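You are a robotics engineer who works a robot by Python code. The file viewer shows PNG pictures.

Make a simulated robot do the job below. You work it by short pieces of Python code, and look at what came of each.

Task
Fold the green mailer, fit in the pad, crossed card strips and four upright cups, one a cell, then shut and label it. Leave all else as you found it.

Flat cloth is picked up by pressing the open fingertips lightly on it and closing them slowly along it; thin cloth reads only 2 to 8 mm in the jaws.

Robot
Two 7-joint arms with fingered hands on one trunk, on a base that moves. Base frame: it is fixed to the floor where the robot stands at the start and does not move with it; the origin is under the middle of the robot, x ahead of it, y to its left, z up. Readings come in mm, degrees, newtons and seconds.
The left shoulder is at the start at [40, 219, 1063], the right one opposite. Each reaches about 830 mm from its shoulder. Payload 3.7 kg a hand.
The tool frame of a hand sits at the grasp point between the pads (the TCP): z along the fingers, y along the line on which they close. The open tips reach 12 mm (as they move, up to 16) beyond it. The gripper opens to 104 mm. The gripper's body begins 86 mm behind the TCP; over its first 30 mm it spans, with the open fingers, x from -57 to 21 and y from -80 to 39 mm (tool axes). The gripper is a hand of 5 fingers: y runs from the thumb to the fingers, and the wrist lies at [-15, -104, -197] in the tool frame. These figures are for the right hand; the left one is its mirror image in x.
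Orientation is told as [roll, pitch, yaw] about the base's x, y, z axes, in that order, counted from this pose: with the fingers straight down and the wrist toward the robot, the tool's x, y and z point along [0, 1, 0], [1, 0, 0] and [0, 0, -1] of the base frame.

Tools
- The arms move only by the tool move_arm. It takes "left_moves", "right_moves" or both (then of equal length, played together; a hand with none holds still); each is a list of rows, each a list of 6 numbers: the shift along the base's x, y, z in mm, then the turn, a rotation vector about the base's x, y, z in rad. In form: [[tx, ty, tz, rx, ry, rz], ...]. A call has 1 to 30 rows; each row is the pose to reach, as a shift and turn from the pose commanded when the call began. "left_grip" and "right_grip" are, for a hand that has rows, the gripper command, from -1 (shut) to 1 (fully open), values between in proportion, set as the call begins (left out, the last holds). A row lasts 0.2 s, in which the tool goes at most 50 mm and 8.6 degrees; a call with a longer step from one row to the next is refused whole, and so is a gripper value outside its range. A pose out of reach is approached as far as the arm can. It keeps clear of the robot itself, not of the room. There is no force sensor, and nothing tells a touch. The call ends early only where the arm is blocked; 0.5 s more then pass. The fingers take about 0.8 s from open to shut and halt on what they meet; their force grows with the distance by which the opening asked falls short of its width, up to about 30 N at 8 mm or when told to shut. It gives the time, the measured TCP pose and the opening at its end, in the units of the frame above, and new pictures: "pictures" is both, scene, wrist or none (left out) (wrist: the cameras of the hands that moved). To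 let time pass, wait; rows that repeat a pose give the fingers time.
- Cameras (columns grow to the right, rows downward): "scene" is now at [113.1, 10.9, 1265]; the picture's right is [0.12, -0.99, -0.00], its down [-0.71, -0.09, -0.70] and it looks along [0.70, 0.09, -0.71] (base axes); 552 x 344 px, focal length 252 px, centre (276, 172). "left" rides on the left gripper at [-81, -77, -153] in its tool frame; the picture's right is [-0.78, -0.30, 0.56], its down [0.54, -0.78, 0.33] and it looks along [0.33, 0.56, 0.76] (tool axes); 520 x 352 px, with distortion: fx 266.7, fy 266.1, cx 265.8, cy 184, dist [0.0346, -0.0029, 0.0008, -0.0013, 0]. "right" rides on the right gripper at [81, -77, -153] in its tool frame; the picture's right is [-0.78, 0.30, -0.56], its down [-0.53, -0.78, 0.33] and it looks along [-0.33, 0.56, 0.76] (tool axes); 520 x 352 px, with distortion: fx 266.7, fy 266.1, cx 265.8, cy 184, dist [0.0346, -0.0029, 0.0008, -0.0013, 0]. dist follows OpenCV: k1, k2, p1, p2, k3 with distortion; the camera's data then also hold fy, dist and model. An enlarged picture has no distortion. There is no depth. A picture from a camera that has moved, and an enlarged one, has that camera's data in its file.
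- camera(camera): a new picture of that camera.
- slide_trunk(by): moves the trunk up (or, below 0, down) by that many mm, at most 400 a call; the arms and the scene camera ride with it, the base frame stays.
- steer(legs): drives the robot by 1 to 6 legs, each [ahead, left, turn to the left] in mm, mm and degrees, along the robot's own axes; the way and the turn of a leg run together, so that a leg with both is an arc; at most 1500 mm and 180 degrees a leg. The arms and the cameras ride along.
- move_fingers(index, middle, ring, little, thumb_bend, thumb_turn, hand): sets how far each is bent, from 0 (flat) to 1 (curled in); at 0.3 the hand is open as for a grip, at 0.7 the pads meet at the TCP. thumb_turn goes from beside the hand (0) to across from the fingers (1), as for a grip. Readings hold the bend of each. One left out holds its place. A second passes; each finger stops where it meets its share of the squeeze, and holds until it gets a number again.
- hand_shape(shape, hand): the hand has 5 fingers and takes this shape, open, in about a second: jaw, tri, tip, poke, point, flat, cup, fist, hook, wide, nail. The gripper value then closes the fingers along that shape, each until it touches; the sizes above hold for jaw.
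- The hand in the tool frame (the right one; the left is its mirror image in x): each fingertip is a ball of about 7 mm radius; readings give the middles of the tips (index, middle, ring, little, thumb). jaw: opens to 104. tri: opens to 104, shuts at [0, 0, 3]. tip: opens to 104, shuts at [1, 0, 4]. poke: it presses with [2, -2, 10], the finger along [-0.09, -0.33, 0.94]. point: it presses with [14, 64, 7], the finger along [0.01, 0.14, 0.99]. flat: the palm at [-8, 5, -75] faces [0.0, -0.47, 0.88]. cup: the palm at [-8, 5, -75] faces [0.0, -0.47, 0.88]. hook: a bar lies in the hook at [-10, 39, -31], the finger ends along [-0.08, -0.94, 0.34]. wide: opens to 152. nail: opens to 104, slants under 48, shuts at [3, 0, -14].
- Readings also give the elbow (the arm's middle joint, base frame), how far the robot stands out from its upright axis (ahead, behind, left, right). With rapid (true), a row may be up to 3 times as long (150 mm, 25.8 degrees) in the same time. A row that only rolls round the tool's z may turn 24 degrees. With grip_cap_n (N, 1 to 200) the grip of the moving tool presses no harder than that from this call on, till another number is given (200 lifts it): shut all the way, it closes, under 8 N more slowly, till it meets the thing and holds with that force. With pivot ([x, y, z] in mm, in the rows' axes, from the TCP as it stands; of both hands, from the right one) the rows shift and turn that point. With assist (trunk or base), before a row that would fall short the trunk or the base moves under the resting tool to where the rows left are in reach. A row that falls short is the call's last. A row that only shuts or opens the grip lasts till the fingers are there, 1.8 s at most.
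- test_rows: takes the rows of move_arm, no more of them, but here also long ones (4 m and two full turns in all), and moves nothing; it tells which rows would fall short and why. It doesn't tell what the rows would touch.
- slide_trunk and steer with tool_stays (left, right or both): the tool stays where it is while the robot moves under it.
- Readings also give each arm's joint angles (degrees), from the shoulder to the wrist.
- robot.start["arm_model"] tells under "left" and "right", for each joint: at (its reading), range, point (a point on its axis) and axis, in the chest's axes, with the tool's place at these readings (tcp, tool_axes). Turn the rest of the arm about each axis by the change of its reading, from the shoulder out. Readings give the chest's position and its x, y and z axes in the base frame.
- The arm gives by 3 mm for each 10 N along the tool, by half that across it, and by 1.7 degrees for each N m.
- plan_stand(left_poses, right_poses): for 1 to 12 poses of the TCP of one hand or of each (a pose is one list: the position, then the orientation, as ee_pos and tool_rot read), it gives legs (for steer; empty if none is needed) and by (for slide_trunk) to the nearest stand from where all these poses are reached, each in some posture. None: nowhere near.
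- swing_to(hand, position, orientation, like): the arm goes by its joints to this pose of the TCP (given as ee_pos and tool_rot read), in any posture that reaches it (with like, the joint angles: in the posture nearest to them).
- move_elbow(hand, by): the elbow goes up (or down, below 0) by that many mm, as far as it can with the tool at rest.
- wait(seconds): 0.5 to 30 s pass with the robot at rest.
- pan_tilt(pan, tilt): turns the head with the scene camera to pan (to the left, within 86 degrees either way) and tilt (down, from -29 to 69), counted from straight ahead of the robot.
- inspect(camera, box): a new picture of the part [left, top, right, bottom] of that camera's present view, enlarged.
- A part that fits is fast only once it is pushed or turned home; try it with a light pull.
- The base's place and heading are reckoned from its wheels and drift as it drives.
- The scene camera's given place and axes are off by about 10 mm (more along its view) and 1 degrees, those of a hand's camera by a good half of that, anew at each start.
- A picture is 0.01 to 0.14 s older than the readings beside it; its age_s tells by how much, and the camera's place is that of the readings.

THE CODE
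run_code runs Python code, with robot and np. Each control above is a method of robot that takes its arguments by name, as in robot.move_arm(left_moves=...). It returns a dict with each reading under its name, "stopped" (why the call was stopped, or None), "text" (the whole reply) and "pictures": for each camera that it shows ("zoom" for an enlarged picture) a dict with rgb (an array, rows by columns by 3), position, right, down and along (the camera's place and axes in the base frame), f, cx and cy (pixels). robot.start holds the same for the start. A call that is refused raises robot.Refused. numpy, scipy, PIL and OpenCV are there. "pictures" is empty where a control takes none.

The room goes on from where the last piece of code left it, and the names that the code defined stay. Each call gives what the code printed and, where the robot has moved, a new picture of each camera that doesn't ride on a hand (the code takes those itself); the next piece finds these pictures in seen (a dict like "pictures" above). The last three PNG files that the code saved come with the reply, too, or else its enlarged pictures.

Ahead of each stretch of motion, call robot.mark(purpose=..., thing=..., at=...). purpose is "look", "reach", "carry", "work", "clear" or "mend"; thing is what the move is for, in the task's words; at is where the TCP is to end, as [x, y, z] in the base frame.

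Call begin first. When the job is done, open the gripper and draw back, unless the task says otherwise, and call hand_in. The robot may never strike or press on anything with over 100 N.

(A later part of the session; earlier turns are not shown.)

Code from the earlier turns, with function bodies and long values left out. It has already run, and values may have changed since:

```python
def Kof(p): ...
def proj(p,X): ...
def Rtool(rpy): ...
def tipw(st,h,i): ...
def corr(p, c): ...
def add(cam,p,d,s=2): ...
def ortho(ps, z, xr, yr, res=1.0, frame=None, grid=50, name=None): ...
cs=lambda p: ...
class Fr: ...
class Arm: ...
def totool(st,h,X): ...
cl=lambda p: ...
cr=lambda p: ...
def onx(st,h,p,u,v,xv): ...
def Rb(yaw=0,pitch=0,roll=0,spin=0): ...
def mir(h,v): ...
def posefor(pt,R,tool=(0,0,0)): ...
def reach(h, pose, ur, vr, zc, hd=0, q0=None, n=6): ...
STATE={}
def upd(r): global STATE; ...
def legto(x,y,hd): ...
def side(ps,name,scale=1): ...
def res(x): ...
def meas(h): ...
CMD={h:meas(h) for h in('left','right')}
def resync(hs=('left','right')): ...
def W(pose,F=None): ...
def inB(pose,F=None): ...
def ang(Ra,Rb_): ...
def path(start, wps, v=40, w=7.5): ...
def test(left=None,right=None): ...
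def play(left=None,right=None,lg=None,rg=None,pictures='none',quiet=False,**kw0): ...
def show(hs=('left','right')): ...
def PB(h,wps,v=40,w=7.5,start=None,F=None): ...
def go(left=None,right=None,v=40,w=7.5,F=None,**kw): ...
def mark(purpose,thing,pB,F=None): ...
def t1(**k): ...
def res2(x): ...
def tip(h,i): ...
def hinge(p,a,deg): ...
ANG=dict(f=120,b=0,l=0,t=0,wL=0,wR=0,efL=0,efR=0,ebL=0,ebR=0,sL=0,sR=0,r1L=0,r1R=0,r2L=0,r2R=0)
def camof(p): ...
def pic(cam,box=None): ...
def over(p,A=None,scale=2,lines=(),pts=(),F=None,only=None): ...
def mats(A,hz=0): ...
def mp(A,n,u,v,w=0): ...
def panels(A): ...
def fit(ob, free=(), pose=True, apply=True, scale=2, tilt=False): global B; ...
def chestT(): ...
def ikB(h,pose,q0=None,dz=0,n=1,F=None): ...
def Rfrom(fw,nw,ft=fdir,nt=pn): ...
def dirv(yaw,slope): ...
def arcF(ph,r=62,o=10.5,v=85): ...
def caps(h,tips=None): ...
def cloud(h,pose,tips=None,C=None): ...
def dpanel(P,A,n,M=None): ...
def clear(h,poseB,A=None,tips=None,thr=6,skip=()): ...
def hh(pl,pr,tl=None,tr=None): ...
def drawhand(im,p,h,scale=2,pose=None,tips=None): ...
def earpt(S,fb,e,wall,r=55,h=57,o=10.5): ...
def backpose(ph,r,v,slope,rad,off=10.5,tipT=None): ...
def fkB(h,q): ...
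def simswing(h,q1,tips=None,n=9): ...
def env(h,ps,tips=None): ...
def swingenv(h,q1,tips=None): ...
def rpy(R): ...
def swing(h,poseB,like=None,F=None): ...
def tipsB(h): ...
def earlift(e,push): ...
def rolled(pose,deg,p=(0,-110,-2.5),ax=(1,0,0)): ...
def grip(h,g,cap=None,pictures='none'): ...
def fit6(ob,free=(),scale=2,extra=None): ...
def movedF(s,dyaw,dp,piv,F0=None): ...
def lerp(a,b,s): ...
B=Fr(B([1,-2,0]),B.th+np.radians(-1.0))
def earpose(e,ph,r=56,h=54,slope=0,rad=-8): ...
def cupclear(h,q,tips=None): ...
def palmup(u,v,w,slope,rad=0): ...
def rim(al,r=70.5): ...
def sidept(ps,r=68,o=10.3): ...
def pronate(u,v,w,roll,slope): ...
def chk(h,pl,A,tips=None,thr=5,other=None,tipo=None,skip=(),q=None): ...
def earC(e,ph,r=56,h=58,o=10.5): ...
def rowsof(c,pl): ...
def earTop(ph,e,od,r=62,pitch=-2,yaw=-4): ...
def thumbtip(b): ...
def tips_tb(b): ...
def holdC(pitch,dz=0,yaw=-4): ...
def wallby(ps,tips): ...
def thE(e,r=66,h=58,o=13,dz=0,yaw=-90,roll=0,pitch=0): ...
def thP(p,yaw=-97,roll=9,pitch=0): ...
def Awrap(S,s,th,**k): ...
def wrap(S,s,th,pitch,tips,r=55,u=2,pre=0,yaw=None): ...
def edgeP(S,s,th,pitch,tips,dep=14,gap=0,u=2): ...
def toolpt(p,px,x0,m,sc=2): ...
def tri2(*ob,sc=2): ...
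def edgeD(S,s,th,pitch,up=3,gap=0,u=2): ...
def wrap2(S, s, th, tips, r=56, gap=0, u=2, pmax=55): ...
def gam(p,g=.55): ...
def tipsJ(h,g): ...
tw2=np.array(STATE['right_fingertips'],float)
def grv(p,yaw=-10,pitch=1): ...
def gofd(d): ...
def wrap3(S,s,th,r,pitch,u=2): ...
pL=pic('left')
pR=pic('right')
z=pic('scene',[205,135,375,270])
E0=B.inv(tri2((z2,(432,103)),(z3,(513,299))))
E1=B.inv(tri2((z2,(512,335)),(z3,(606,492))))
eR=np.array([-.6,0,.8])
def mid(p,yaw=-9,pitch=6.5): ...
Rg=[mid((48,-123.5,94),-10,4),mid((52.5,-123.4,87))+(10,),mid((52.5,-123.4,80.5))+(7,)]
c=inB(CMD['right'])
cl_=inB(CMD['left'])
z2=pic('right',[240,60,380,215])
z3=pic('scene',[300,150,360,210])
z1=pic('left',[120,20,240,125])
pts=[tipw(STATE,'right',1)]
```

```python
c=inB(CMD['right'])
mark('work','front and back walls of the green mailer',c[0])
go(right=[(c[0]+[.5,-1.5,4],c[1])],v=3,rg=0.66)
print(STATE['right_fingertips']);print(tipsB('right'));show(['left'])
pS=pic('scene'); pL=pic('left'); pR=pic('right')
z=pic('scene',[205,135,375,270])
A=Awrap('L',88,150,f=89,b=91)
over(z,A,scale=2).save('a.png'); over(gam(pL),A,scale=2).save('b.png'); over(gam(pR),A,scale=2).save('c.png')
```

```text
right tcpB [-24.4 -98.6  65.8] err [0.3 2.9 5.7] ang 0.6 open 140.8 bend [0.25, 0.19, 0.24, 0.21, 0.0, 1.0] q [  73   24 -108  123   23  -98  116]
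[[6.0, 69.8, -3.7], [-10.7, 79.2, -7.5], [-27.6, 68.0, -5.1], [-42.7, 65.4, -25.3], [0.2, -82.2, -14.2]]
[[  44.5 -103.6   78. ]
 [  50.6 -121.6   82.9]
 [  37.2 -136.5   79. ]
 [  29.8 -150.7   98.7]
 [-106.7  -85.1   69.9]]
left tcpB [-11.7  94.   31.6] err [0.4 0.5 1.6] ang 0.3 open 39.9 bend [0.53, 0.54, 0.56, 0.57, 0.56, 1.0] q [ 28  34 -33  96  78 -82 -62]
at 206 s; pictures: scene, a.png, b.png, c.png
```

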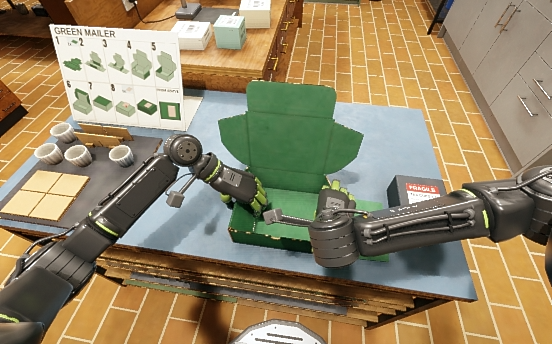

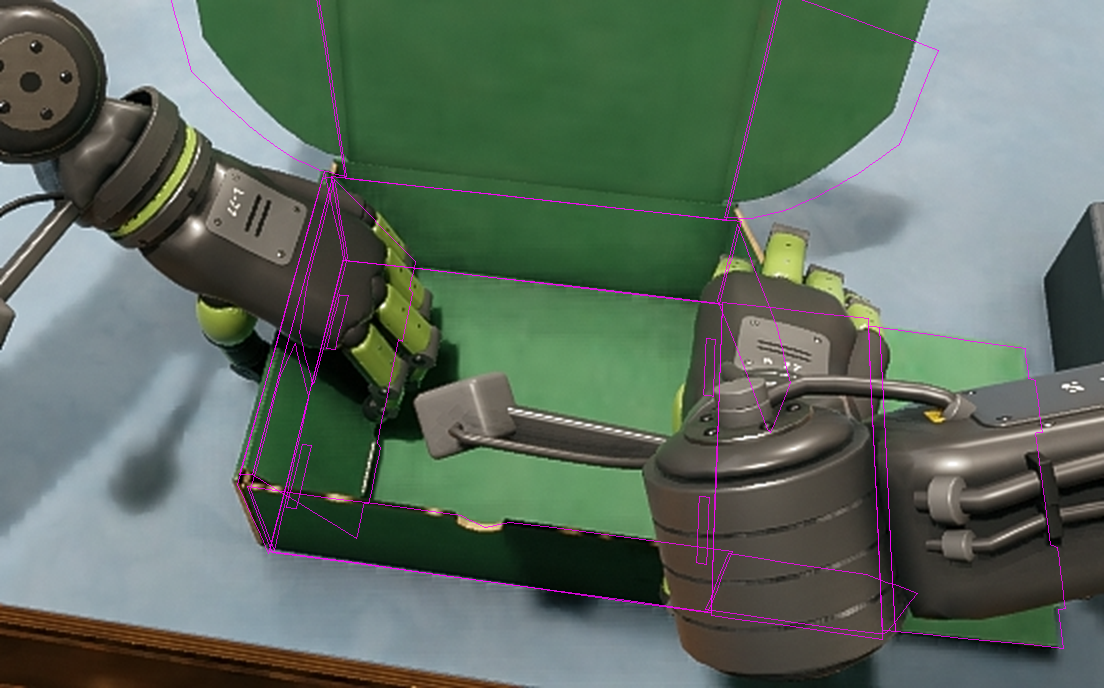

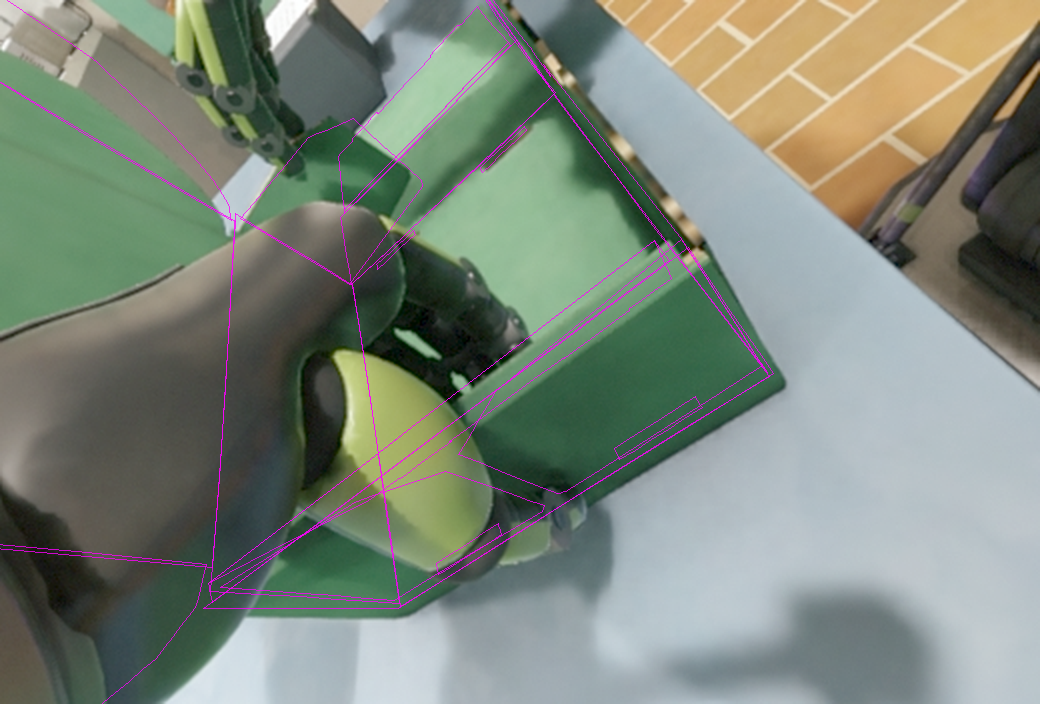

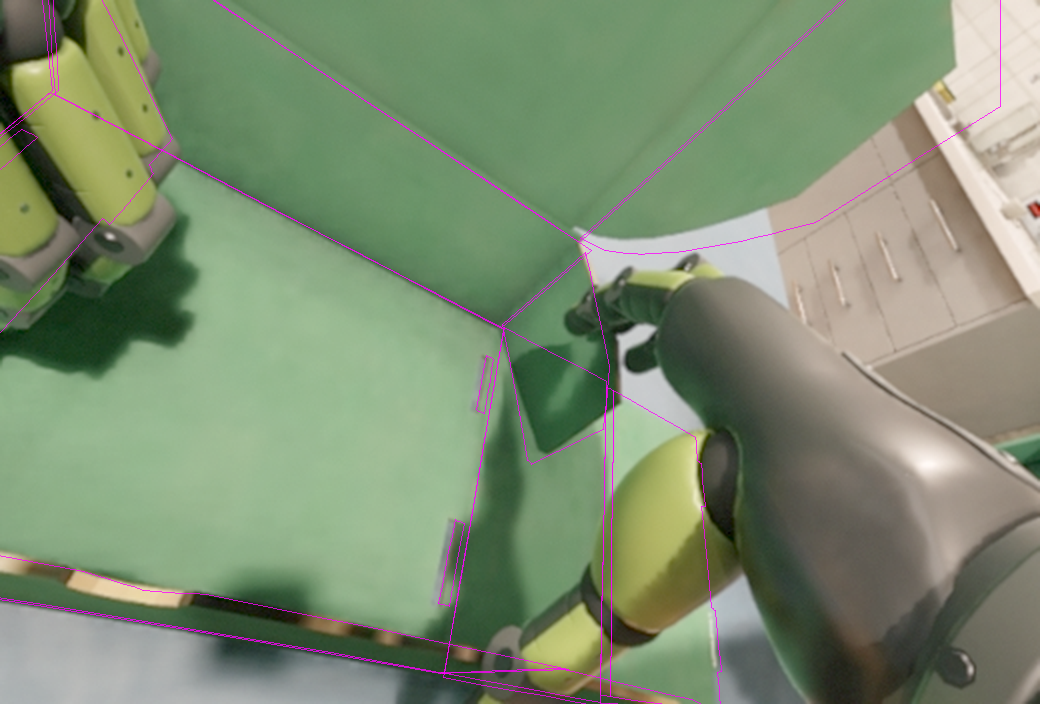

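```python
c=inB(CMD['right'])
go(right=[(c[0]+[-9,0,-3.5],c[1])],v=5,rg=0.52)
print(STATE['right_fingertips']);print(tipsB('right'));show(['left'])
pS=pic('scene'); pL=pic('left'); pR=pic('right')
z=pic('scene',[205,135,375,270])
A=Awrap('L',88,150,f=89,b=91)
over(z,A,scale=2).save('a.png'); over(gam(pL),A,scale=2).save('b.png'); over(gam(pR),A,scale=2).save('c.png')
```

```text
right tcpB [-33.  -98.5  63.3] err [0.7 2.9 6.7] ang 0.5 open 137.0 bend [0.26, 0.21, 0.25, 0.22, 0.0, 1.0] q [  72   24 -108  124   23  -99  117]
[[6.0, 67.1, -2.8], [-10.2, 75.3, -6.2], [-28.4, 66.8, -3.4], [-42.7, 63.9, -24.7], [1.0, -79.7, -12.4]]
[[  33.4 -103.4   73.5]
 [  38.5 -120.6   77.7]
 [  27.6 -137.3   73.8]
 [  20.1 -150.7   94.6]
 [-112.4  -84.6   66.9]]
left tcpB [-13.7  95.3  32.2] err [-1.6  1.9  2.2] ang 0.3 open 40.8 bend [0.53, 0.53, 0.56, 0.57, 0.56, 1.0] q [ 28  34 -33  96  78 -82 -62]
at 207 s; pictures: scene, a.png, b.png, c.png
```

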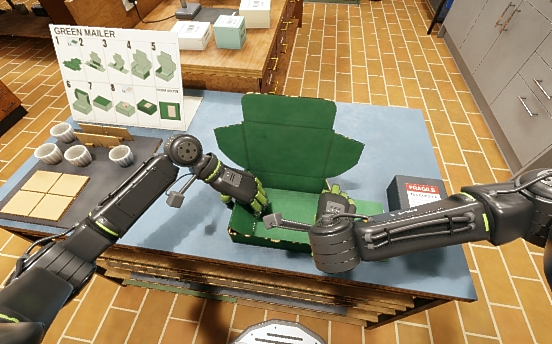

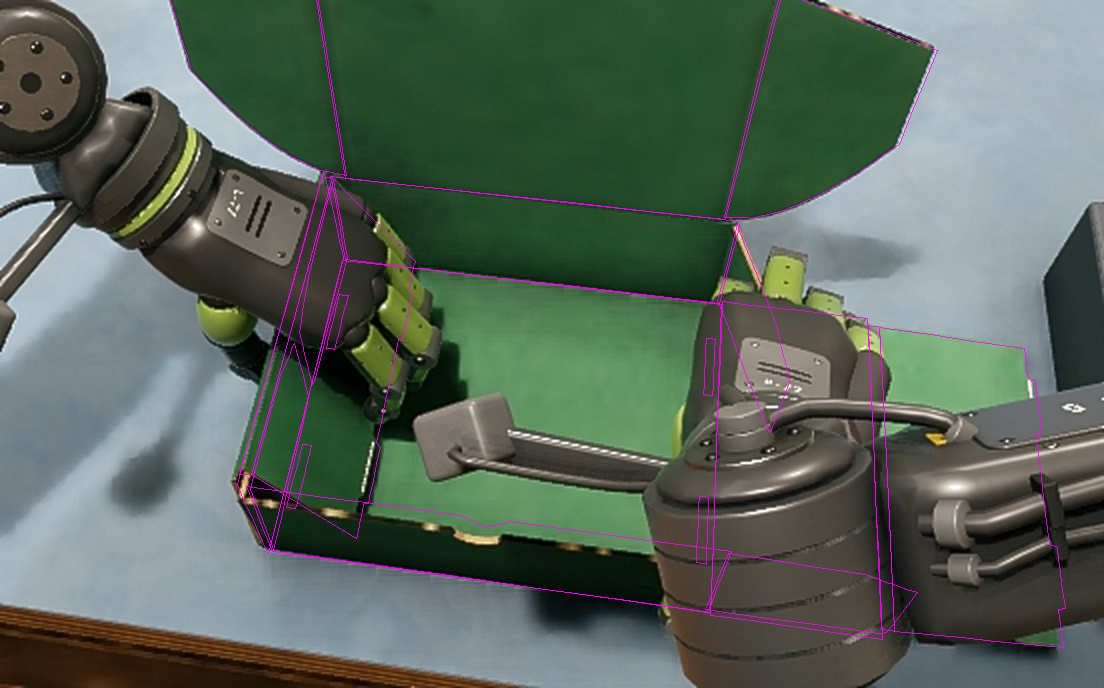

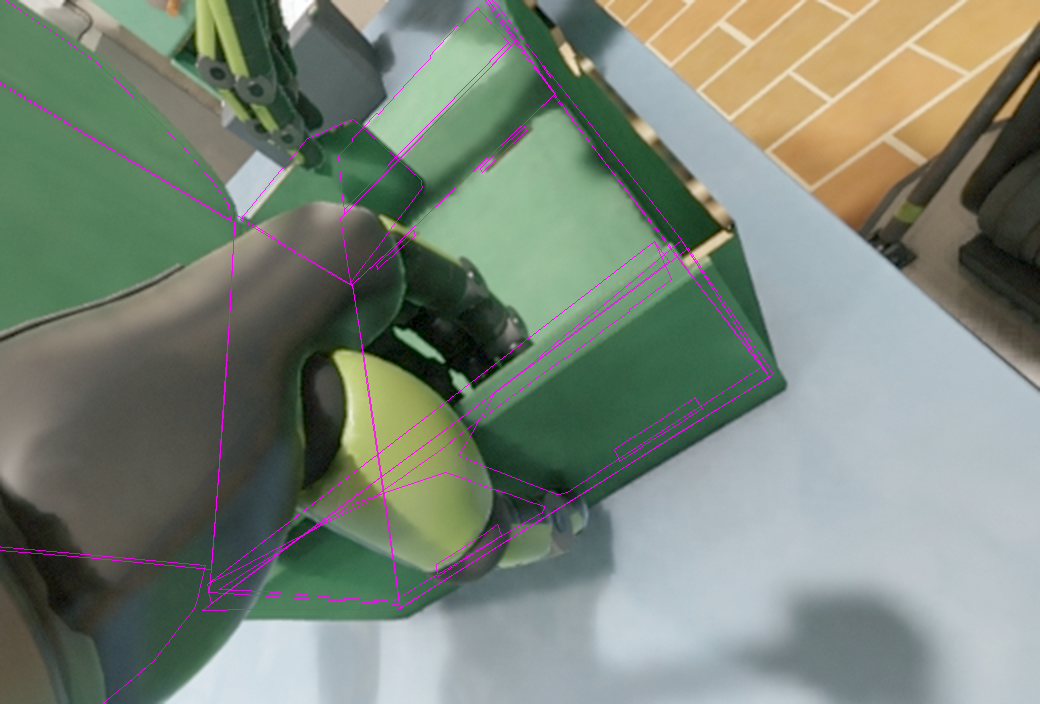

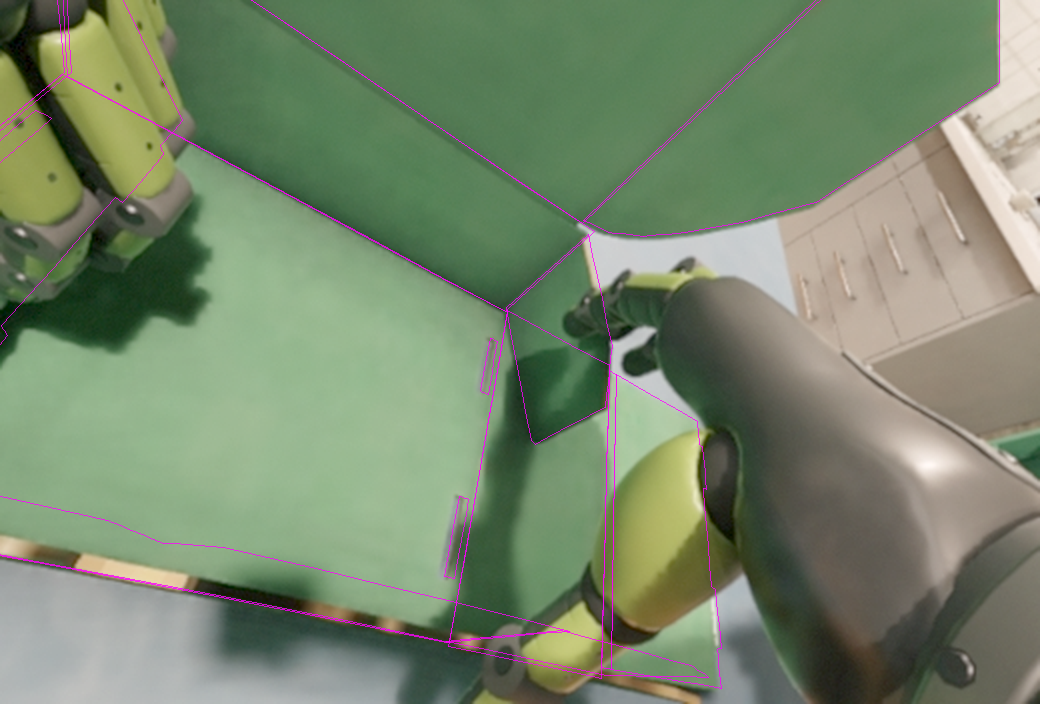

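```python
c=inB(CMD['right']);pv=c[0]+c[1]@np.array([-10.2,75.3,-6.2])
wp=[rolled(c,-a,pv,(0,0,1)) for a in (4.5,9.5)]
print(hh(inB(meas('left')),wp[-1]));t1(right=PB('right',wp,v=10,w=4))
go(right=wp,v=10,w=4)
print(STATE['right_fingertips']);print(tipsB('right'));show(['left'])
pS=pic('scene'); pL=pic('left'); pR=pic('right')
z=pic('scene',[205,135,375,270])
A=Awrap('L',88,150,f=89,b=91)
over(z,A,scale=2).save('a.png'); over(gam(pL),A,scale=2).save('b.png'); over(gam(pR),A,scale=2).save('c.png')
```

```text
palm-cam 98
every row is in reach
right tcpB [-29.4 -87.9  62. ] err [-0.3  2.   5.4] ang 1.4 open 126.6 bend [0.29, 0.21, 0.28, 0.29, 0.0, 1.0] q [  70   18 -106  119   25 -107  123]
[[5.7, 62.3, 0.1], [-11.5, 76.0, -5.2], [-28.0, 63.5, 0.1], [-42.6, 57.4, -19.8], [-0.6, -71.9, -6.0]]
[[  30.9 -102.    70.5]
 [  37.7 -122.4   77.6]
 [  21.4 -134.4   70.6]
 [   8.5 -145.4   89.5]
 [ -98.   -65.8   58.1]]
left tcpB [-13.7  95.3  32.4] err [-1.6  1.9  2.4] ang 0.3 open 40.5 bend [0.52, 0.53, 0.56, 0.57, 0.56, 1.0] q [ 28  34 -33  96  78 -82 -62]
at 208 s; pictures: scene, a.png, b.png, c.png
```

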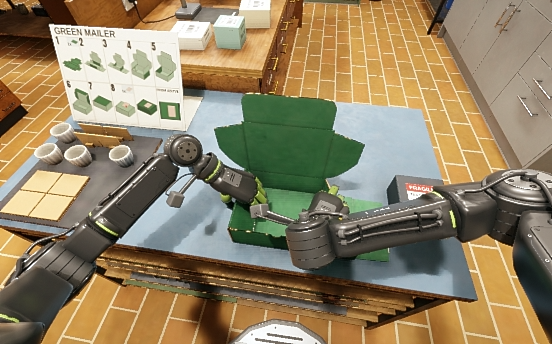

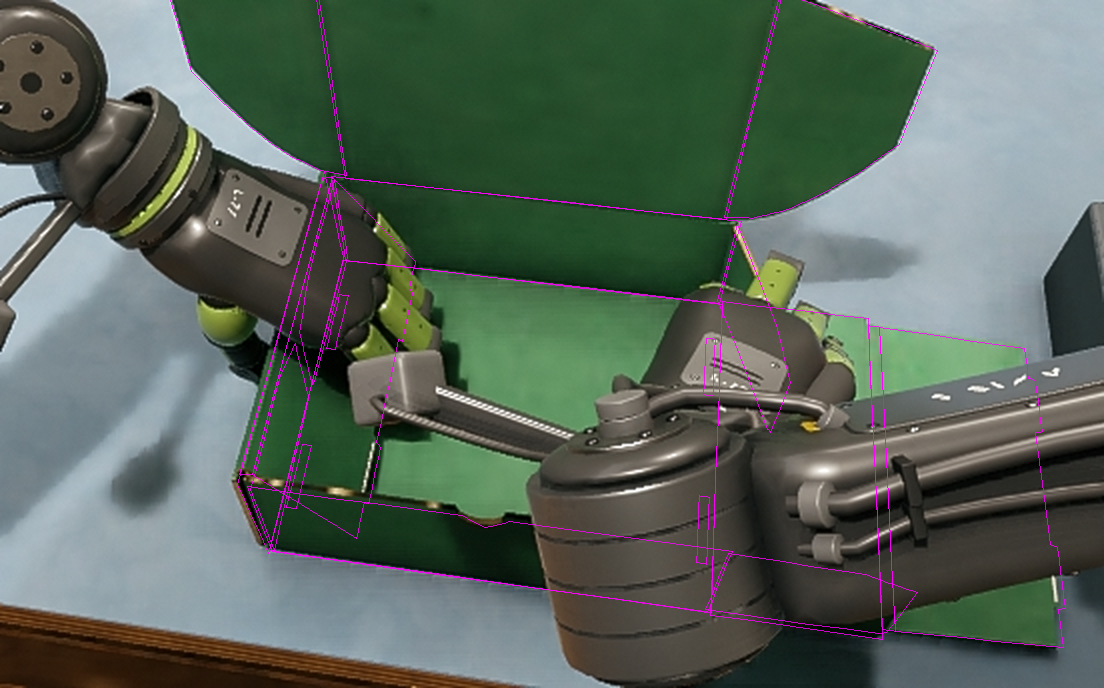

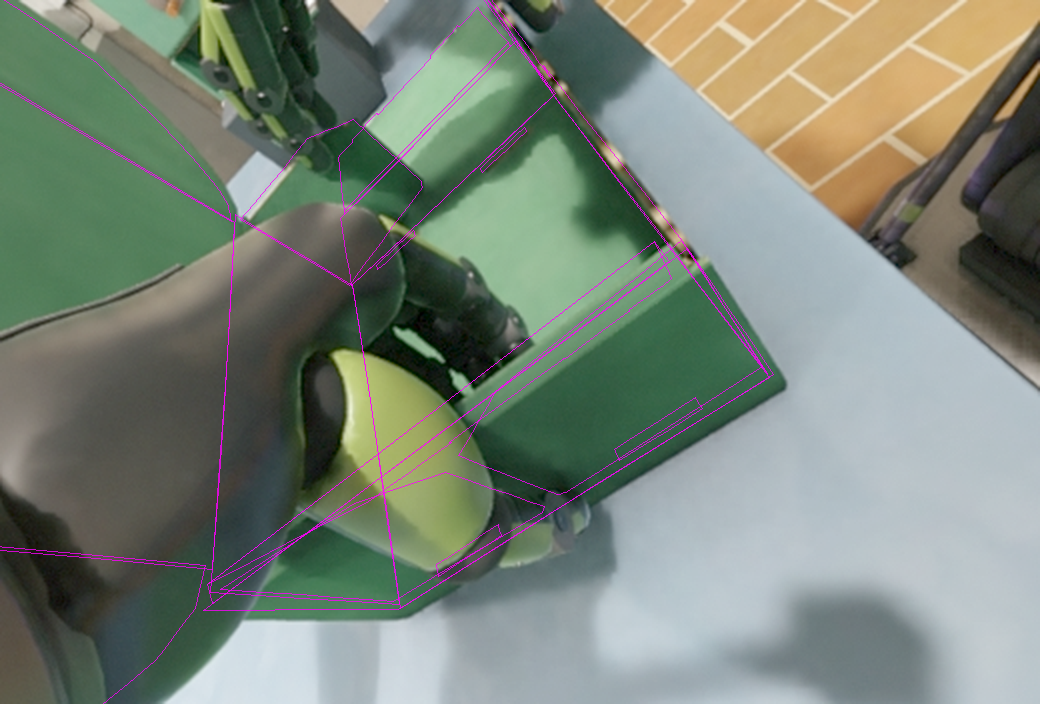

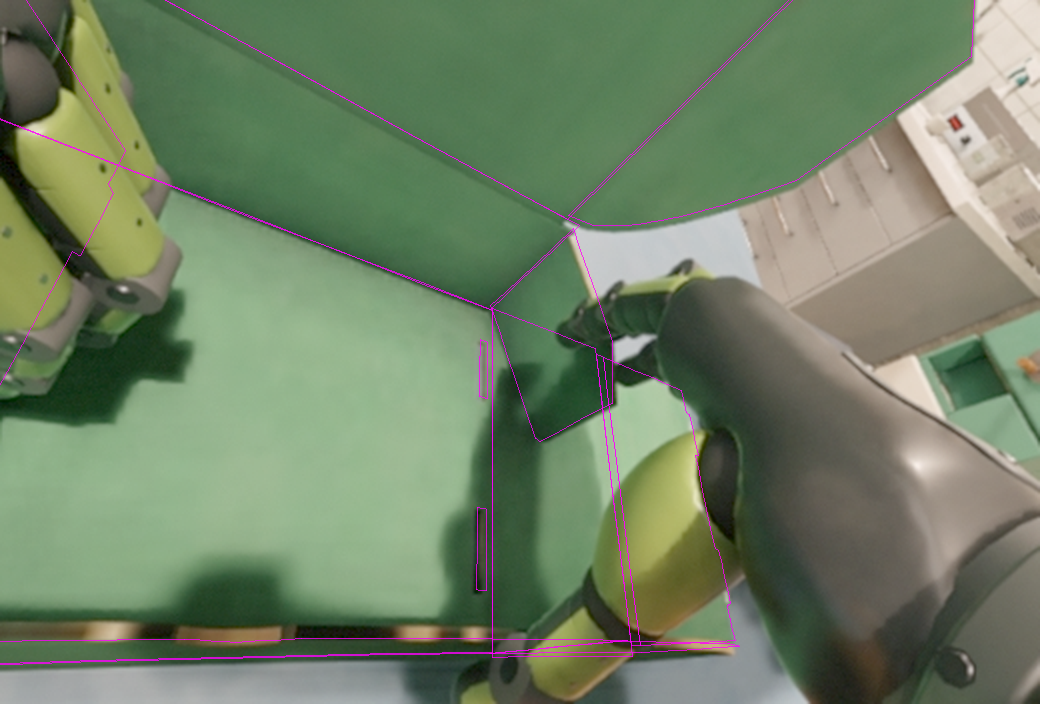

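```python
ANG.update(f=90.5,b=91)
c=inB(CMD['left']);print(c[0])
mark('work','left inner wall of the green mailer',[-11,102,28])
pl=PB('left',[(np.array([-11.5,98,28.5]),Rb(-92,2))],v=2)
play(left=pl+[pl[-1]]*1,lg=-0.62)
print(tipsB('left'),STATE['left_fingertips']);show(['right'])
pS=pic('scene'); pL=pic('left'); pR=pic('right')
z=pic('scene',[205,135,375,270]);z1=pic('scene',[225,185,290,250])
A=Awrap('L',89,168)
over(z,A,scale=2).save('a.png'); over(gam(pL),A,scale=2).save('b.png'); over(gam(z1),None,scale=2).save('c.png')
```

```text
[-12.13  93.45  30.  ]
left tcpB [-12.   96.7  30.6] err [-0.5 -1.3  2.1] ang 0.5 open 21.5 bend [0.62, 0.63, 0.63, 0.65, 0.64, 1.0] q [ 28  35 -33  97  77 -82 -61]
[[-18.6  79.1  28.4]
 [ -2.1  78.2  28.5]
 [ 14.3  78.2  31. ]
 [ 29.   78.7  42.3]
 [-10.4 107.4  28.8]] [[-5.9, 17.8, 2.8], [10.7, 18.0, 2.8], [27.1, 17.4, 0.4], [41.8, 16.7, -10.9], [1.2, -10.8, 1.4]]
right tcpB [-29.7 -88.   63.7] err [-0.5  2.   7.1] ang 2.0 open 115.0 bend [0.33, 0.21, 0.34, 0.34, 0.04, 0.97] q [  70   17 -106  119   25 -108  123]
at 210 s; pictures: scene, a.png, b.png, c.png
```

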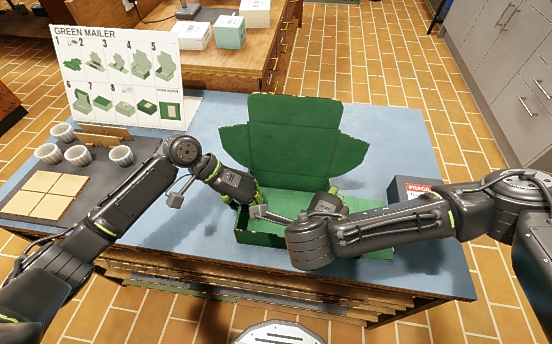

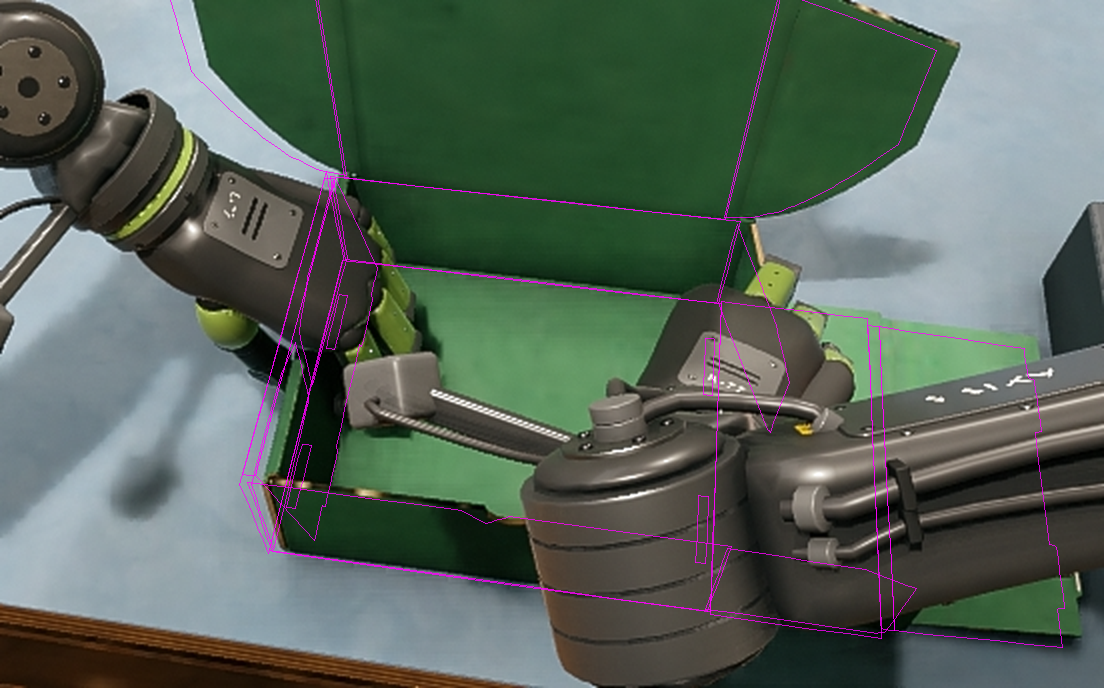

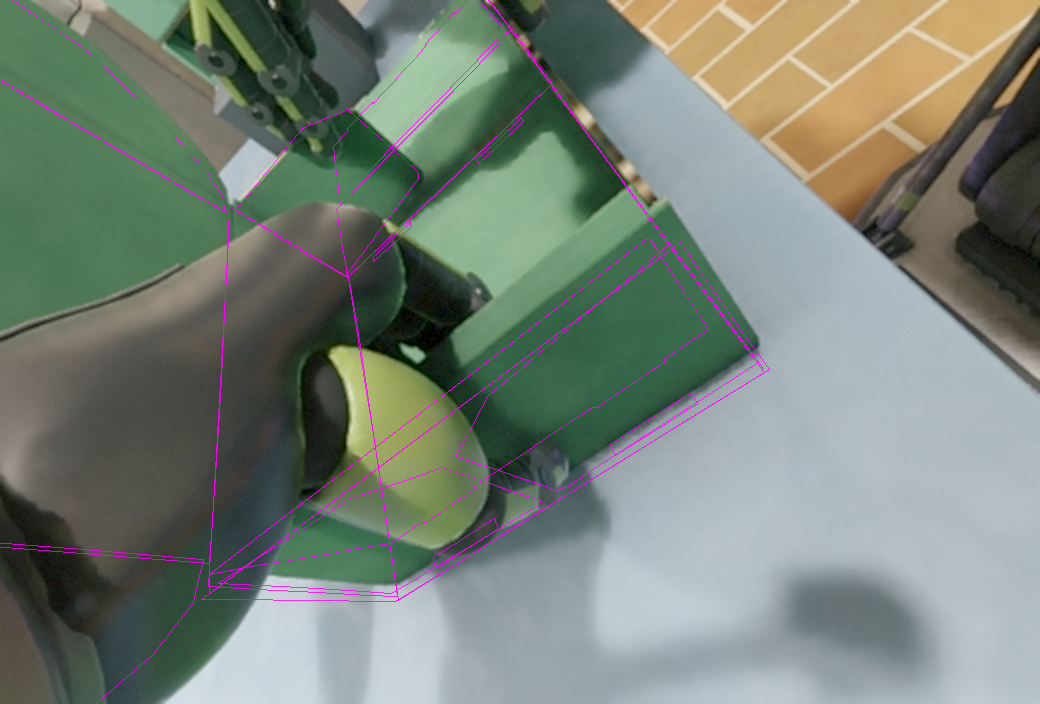

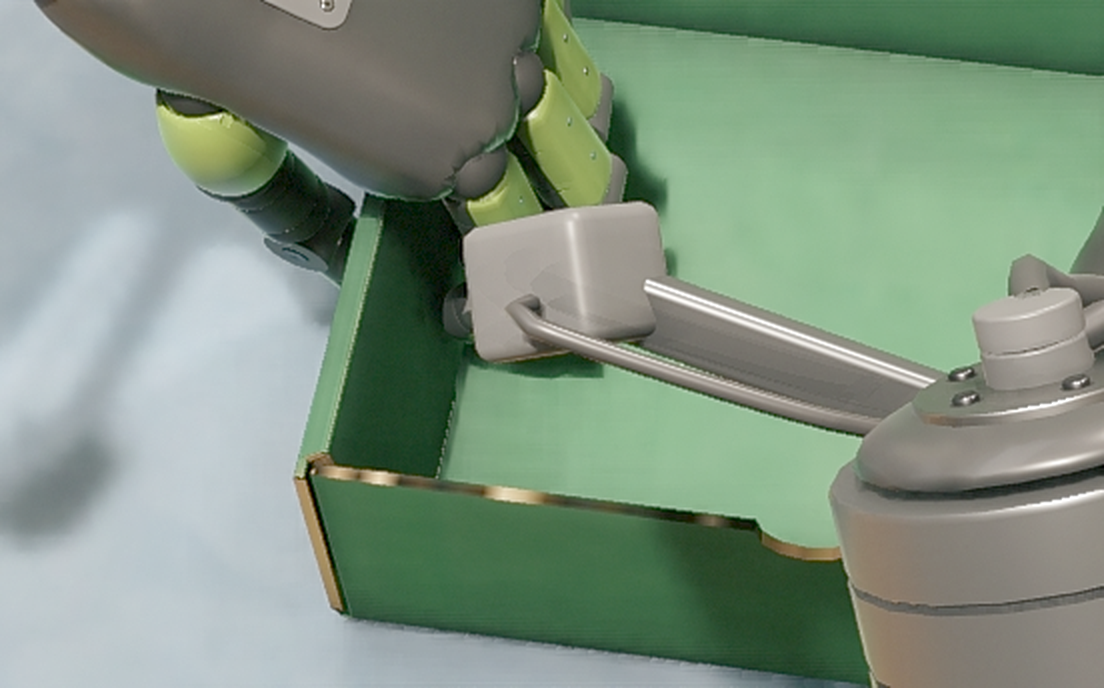

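```python
r=grip('left',-1)
print(tipsB('left'),STATE['left_fingertips']);show(['right']);print(r['text'][:200])
pS=pic('scene'); pL=pic('left'); pR=pic('right')
z=pic('scene',[205,135,375,270]);z1=pic('scene',[228,205,268,250]);z2=pic('left',[280,70,400,190])
over(gam(z2),None,scale=2).save('a.png'); over(gam(pR,.45),None,scale=2).save('b.png'); over(gam(z1,.45),None,scale=2).save('c.png')
```

```text
left tcpB [-10.4 100.5  30.1] err [1.1 2.5 1.6] ang 0.4 open 15.8 bend [0.66, 0.67, 0.67, 0.66, 0.67, 1.0] q [ 28  35 -33  97  77 -82 -61]
[[-19.5  87.2  27.2]
 [  0.4  86.4  29.1]
 [ 15.2  86.1  31.5]
 [ 31.4  85.2  42.2]
 [-11.  106.1  30.2]] [[-8.6, 13.5, 3.3], [11.3, 13.6, 1.5], [26.2, 13.4, -0.8], [42.4, 14.0, -11.4], [-0.8, -5.6, -0.3]]
right tcpB [-29.2 -88.1  63.8] err [0.  1.8 7.2] ang 2.1 open 113.5 bend [0.32, 0.21, 0.34, 0.34, 0.0, 0.98] q [  70   17 -106  119   25 -108  123]
clock: 211.2
left_ee_pos: [635.9, 28.1, 832.5]
left_tool_rot: [0.3, -1.9, -74.6]
left_opening: 15.8
left_shape: jaw
left_bend: [0.66, 0.67, 0.67, 0.66, 0.67, 1.0]
left_fingertips: [[-8.6, 13.5, 3.3],
at 211 s; pictures: scene, a.png, b.png, c.png
```

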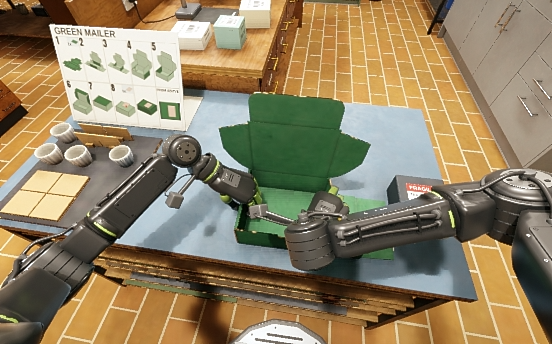

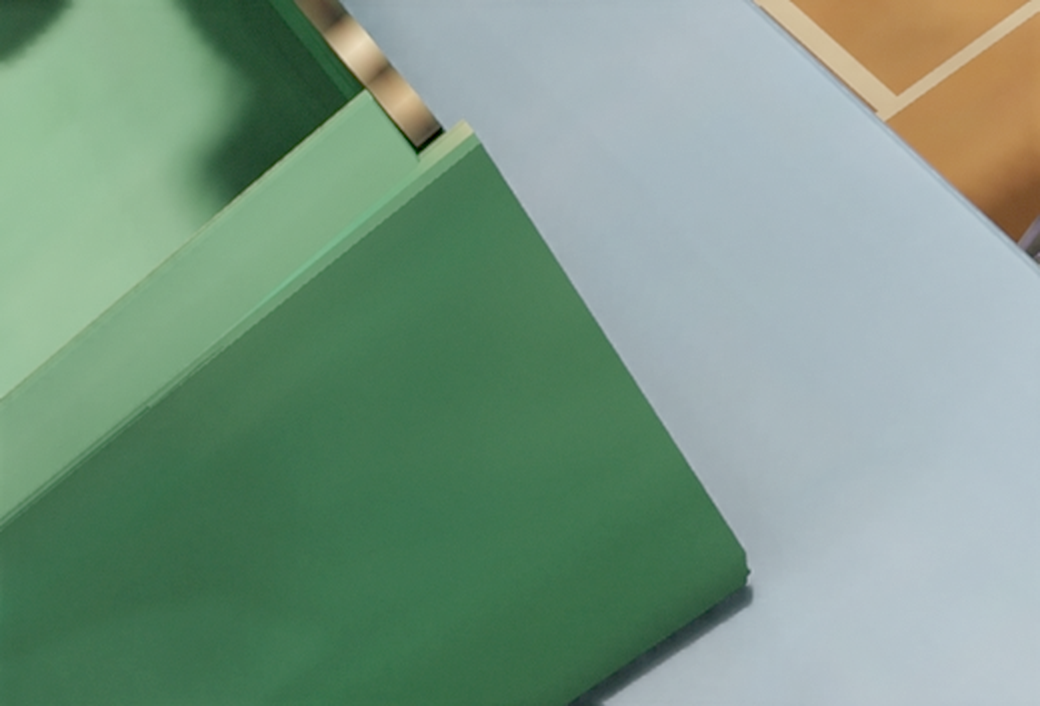

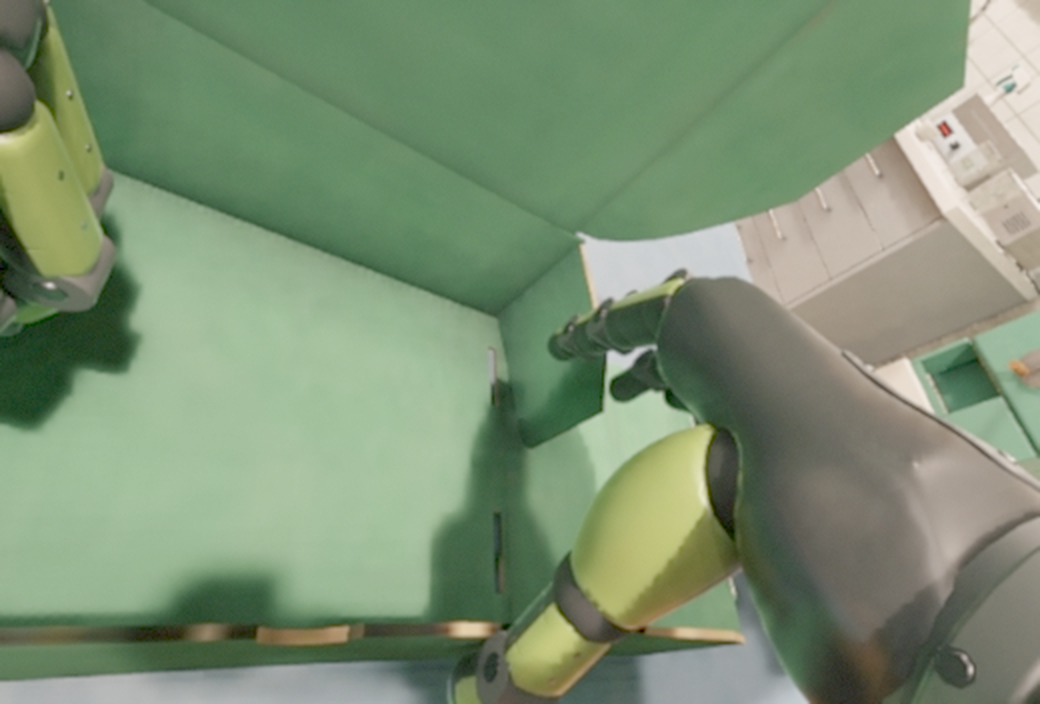

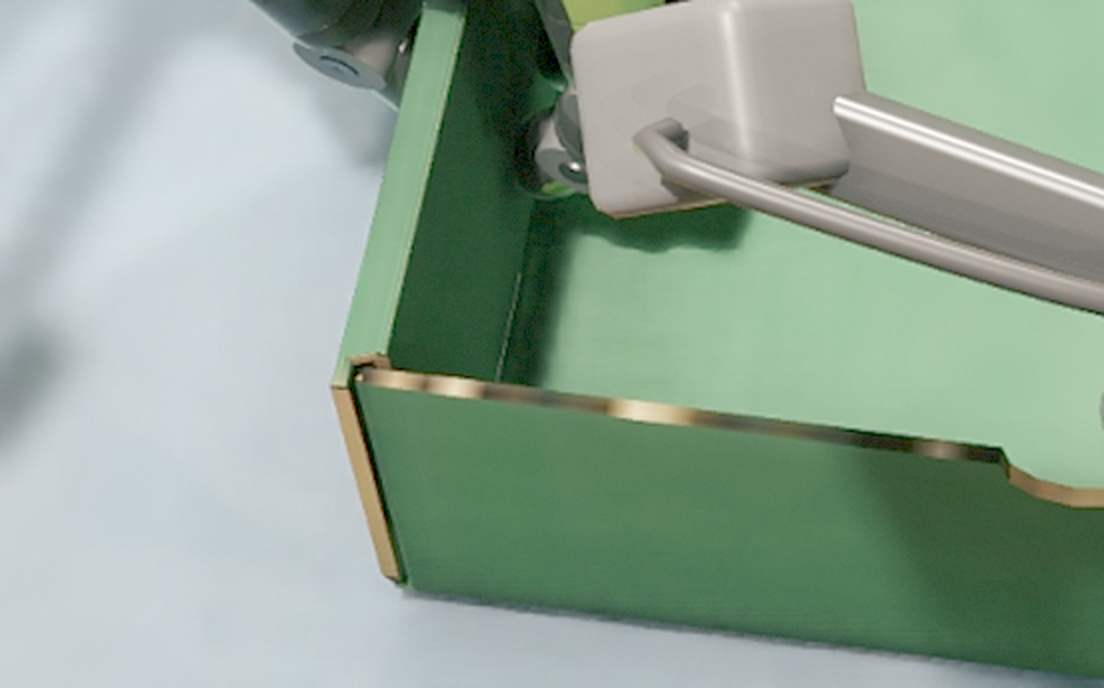

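```python
print([k for k in r if k not in ('pictures',)]); print(r['text'][-500:])
c=inB(CMD['left'])
go(left=[(c[0]+[0,0,-7],c[1])],v=4)
print(STATE['text'][-300:])
z1=pic('scene',[228,205,268,250]);over(gam(z1,.45),None,scale=2).save('a.png')
mark('clear','left wall of the green mailer',c[0])
go(left=[(c[0]+[0,-4,0],c[1])],v=8,lg=-0.2)
print(tipsB('left'));show(['right'])
z1=pic('scene',[228,205,268,250]);over(gam(z1,.45),None,scale=2).save('b.png')
z=pic('scene',[205,135,375,270]);over(z,None,scale=2).save('c.png')
```

```text
['stopped', 'text', 'clock', 'left_ee_pos', 'left_tool_rot', 'left_opening', 'left_shape', 'left_bend', 'left_fingertips', 'left_joint angles', 'left_elbow', 'right_ee_pos', 'right_tool_rot', 'right_opening', 'right_shape', 'right_bend', 'right_fingertips', 'right_joint angles', 'right_elbow', "left joints allow a turn about the tool's z of", 'trunk travel left (down, up)', 'robot x, y, heading', 'stands out', 'chest position', 'chest axes', 'head pan, tilt']
, [-43.2, 54.1, -16.5], [0.5, -70.3, -3.6]]
right_joint angles: [69.9, 17.4, -106.3, 119.0, 24.7, -107.9, 123.2]
right_elbow: [694.4, -417.0, 1101.6]
left joints allow a turn about the tool's z of: [150.0, -160.0]
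trunk travel left (down, up): [-449.0, 23.0]
robot x, y, heading: [285.1, -237.1, 18.6]
stands out: [485.0, 307.0, 470.0, 360.0]
chest position: [288.5, -237.3, 1212.2]
chest axes: [[0.9475, 0.3198, -0.0011], [-0.3198, 0.9475, -0.001], [0.0008, 0.0013, 1.0]]
head pan, tilt: [8.1, 52.0]
left tcpB [-11.8  99.   25. ] err [-0.3  1.   3.5] ang 0.6 open 14.7 bend [0.67, 0.68, 0.67, 0.67, 0.67, 1.0] q [ 27  34 -33  96  77 -81 -62]
0.0, -160.0]
trunk travel left (down, up): [-449.0, 23.0]
robot x, y, heading: [285.1, -237.1, 18.6]
stands out: [484.0, 308.0, 470.0, 359.0]
chest position: [288.2, -238.6, 1211.6]
chest axes: [[0.9475, 0.3199, -0.0006], [-0.3199, 0.9475, -0.0013], [0.0002, 0.0014, 1.0]]
head pan, tilt: [8.1, 52.0]
left tcpB [-11.9  93.3  31. ] err [-0.4 -0.7  2.5] ang 0.6 open 45.1 bend [0.53, 0.52, 0.54, 0.54, 0.53, 1.0] q [ 28  34 -34  97  77 -82 -60]
[[-19.3  64.   27.6]
 [ -2.5  61.8  27.5]
 [ 13.8  63.2  32.2]
 [ 30.1  61.9  44.7]
 [-10.8 122.6  26.6]]
right tcpB [-29.2 -88.2  63.9] err [-0.   1.7  7.3] ang 2.1 open 113.5 bend [0.32, 0.21, 0.34, 0.34, 0.0, 0.97] q [  70   17 -106  119   25 -108  123]
at 214 s; pictures: scene, a.png, b.png, c.png
```

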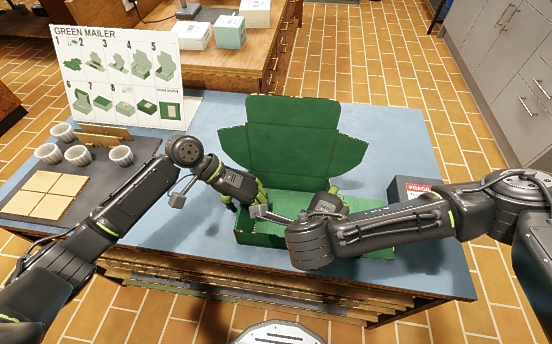

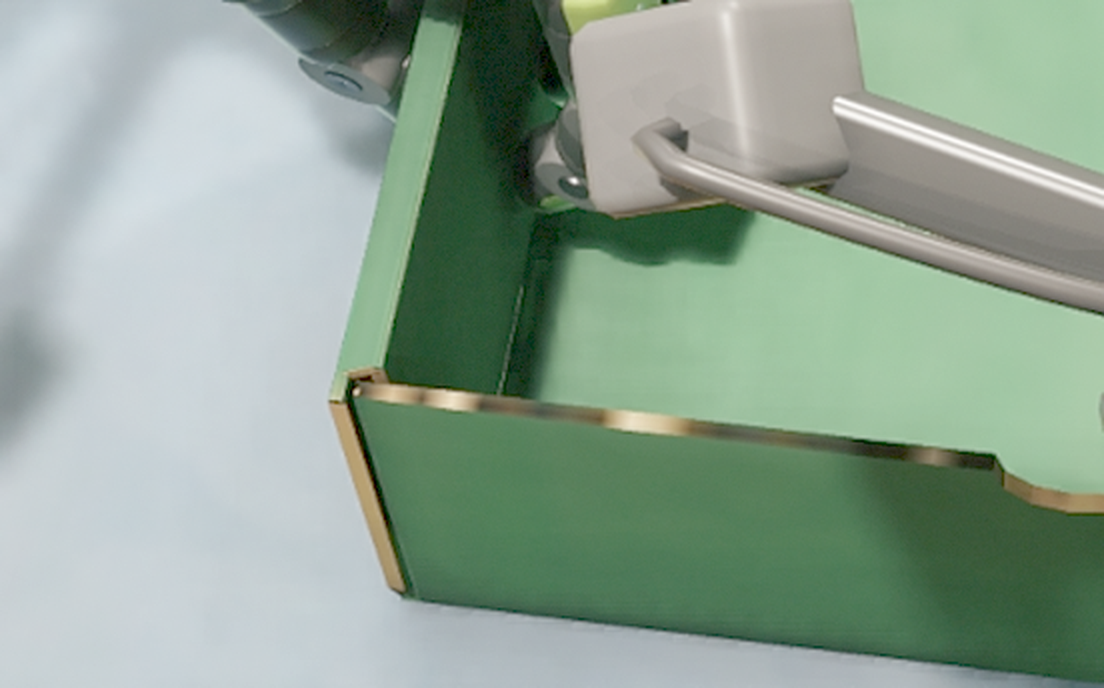

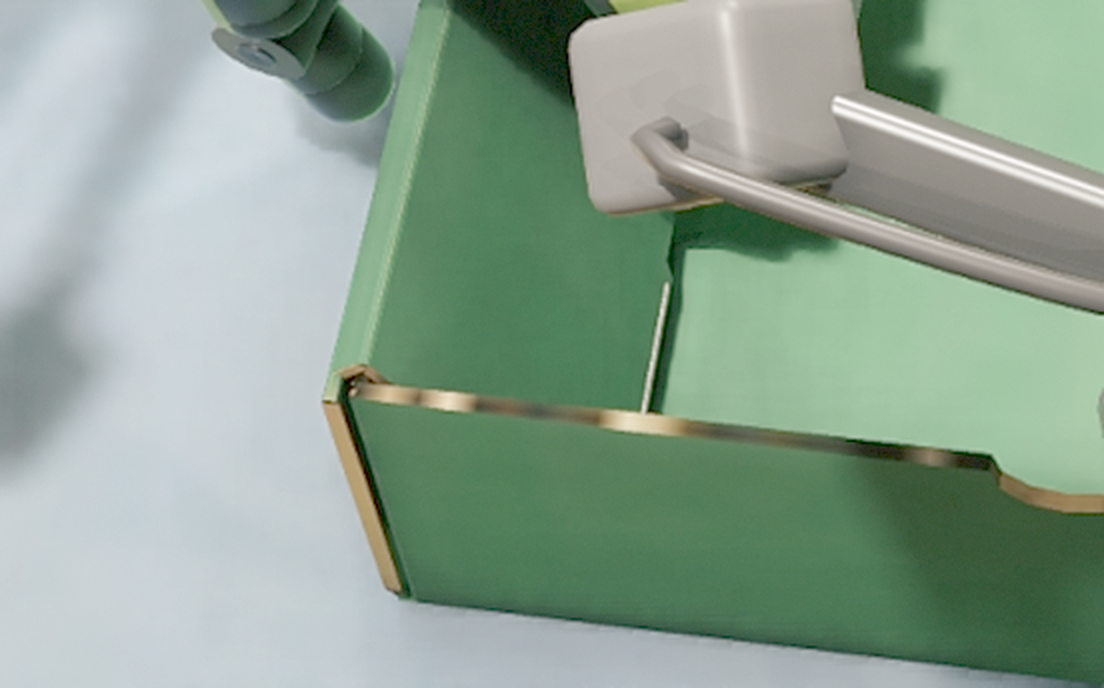

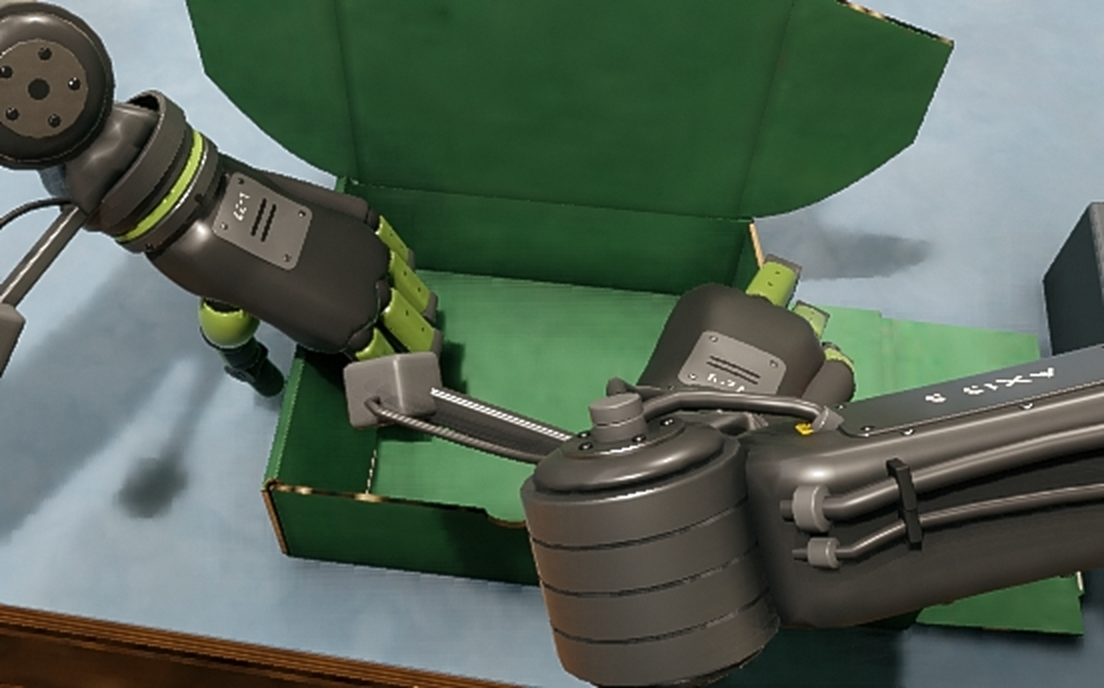

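```python
c=inB(CMD['right']);pv=c[0]+c[1]@np.array([-10.2,75.3,-6.2]);w_=rolled(c,4,pv,(0,0,1));w_=(w_[0]+[2,0,.5],w_[1])
mark('work','left inner wall of the green mailer',[-11.5,100,22])
go(left=[(np.array([-11.5,97,32]),Rb(-92,8))],right=[w_],v=8,w=4,rg=.70)
go(left=[(np.array([-11.5,100,32]),Rb(-92,10))]*1,v=1,lg=-1,grip_cap_n=20)
print(tipsB('left'))
z1=pic('scene',[228,205,268,250]);over(gam(z1,.45),None,scale=2).save('a.png');zA=z1
go(left=[(np.array([-11.5,100,17]),Rb(-92,-1))],v=4,w=3)
print(tipsB('left'));show(['right'])
z1=pic('scene',[228,205,268,250]);over(gam(z1,.45),None,scale=2).save('b.png');zB=z1
z2=pic('left',[260,40,400,190]);over(gam(z2),None,scale=2).save('c.png')
```

```text
left tcpB [-11.2  98.3  33.8] err [0.3 1.3 1.8] ang 0.2 open 42.7 bend [0.54, 0.54, 0.54, 0.54, 0.53, 1.0] q [ 26  35 -30  95  83 -80 -65]
right tcpB [-28.8 -92.5  61.5] err [0.5 2.1 4.4] ang 1.9 open 130.9 bend [0.23, 0.22, 0.22, 0.18, 0.0, 1.0] q [  71   20 -108  121   23 -104  121]
left tcpB [-11.5 100.3  34.3] err [0.  0.3 2.3] ang 0.3 open 32.6 bend [0.54, 0.54, 0.57, 0.61, 0.62, 1.0] q [ 25  35 -29  94  85 -80 -67]
[[-18.2  70.9  34.9]
 [ -1.6  72.1  35.5]
 [ 14.5  73.6  37.6]
 [ 29.7  80.6  49.7]
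 [-10.1 117.1  29. ]]
left tcpB [-12.4 104.4  25.4] err [-0.9  4.4  8.4] ang 0.5 open 21.3 bend [0.61, 0.61, 0.61, 0.61, 0.76, 1.0] q [ 28  35 -35  96  75 -82 -60]
[[-19.   84.4  22.4]
 [ -2.4  83.9  23.5]
 [ 13.8  84.4  25.9]
 [ 29.9  81.   37.4]
 [-13.4 105.2  25.4]]
right tcpB [-29.1 -91.8  60.2] err [0.2 2.9 3.1] ang 1.5 open 129.1 bend [0.23, 0.21, 0.22, 0.15, 0.0, 1.0] q [  71   20 -107  121   23 -104  121]
at 218 s; pictures: scene, a.png, b.png, c.png
```

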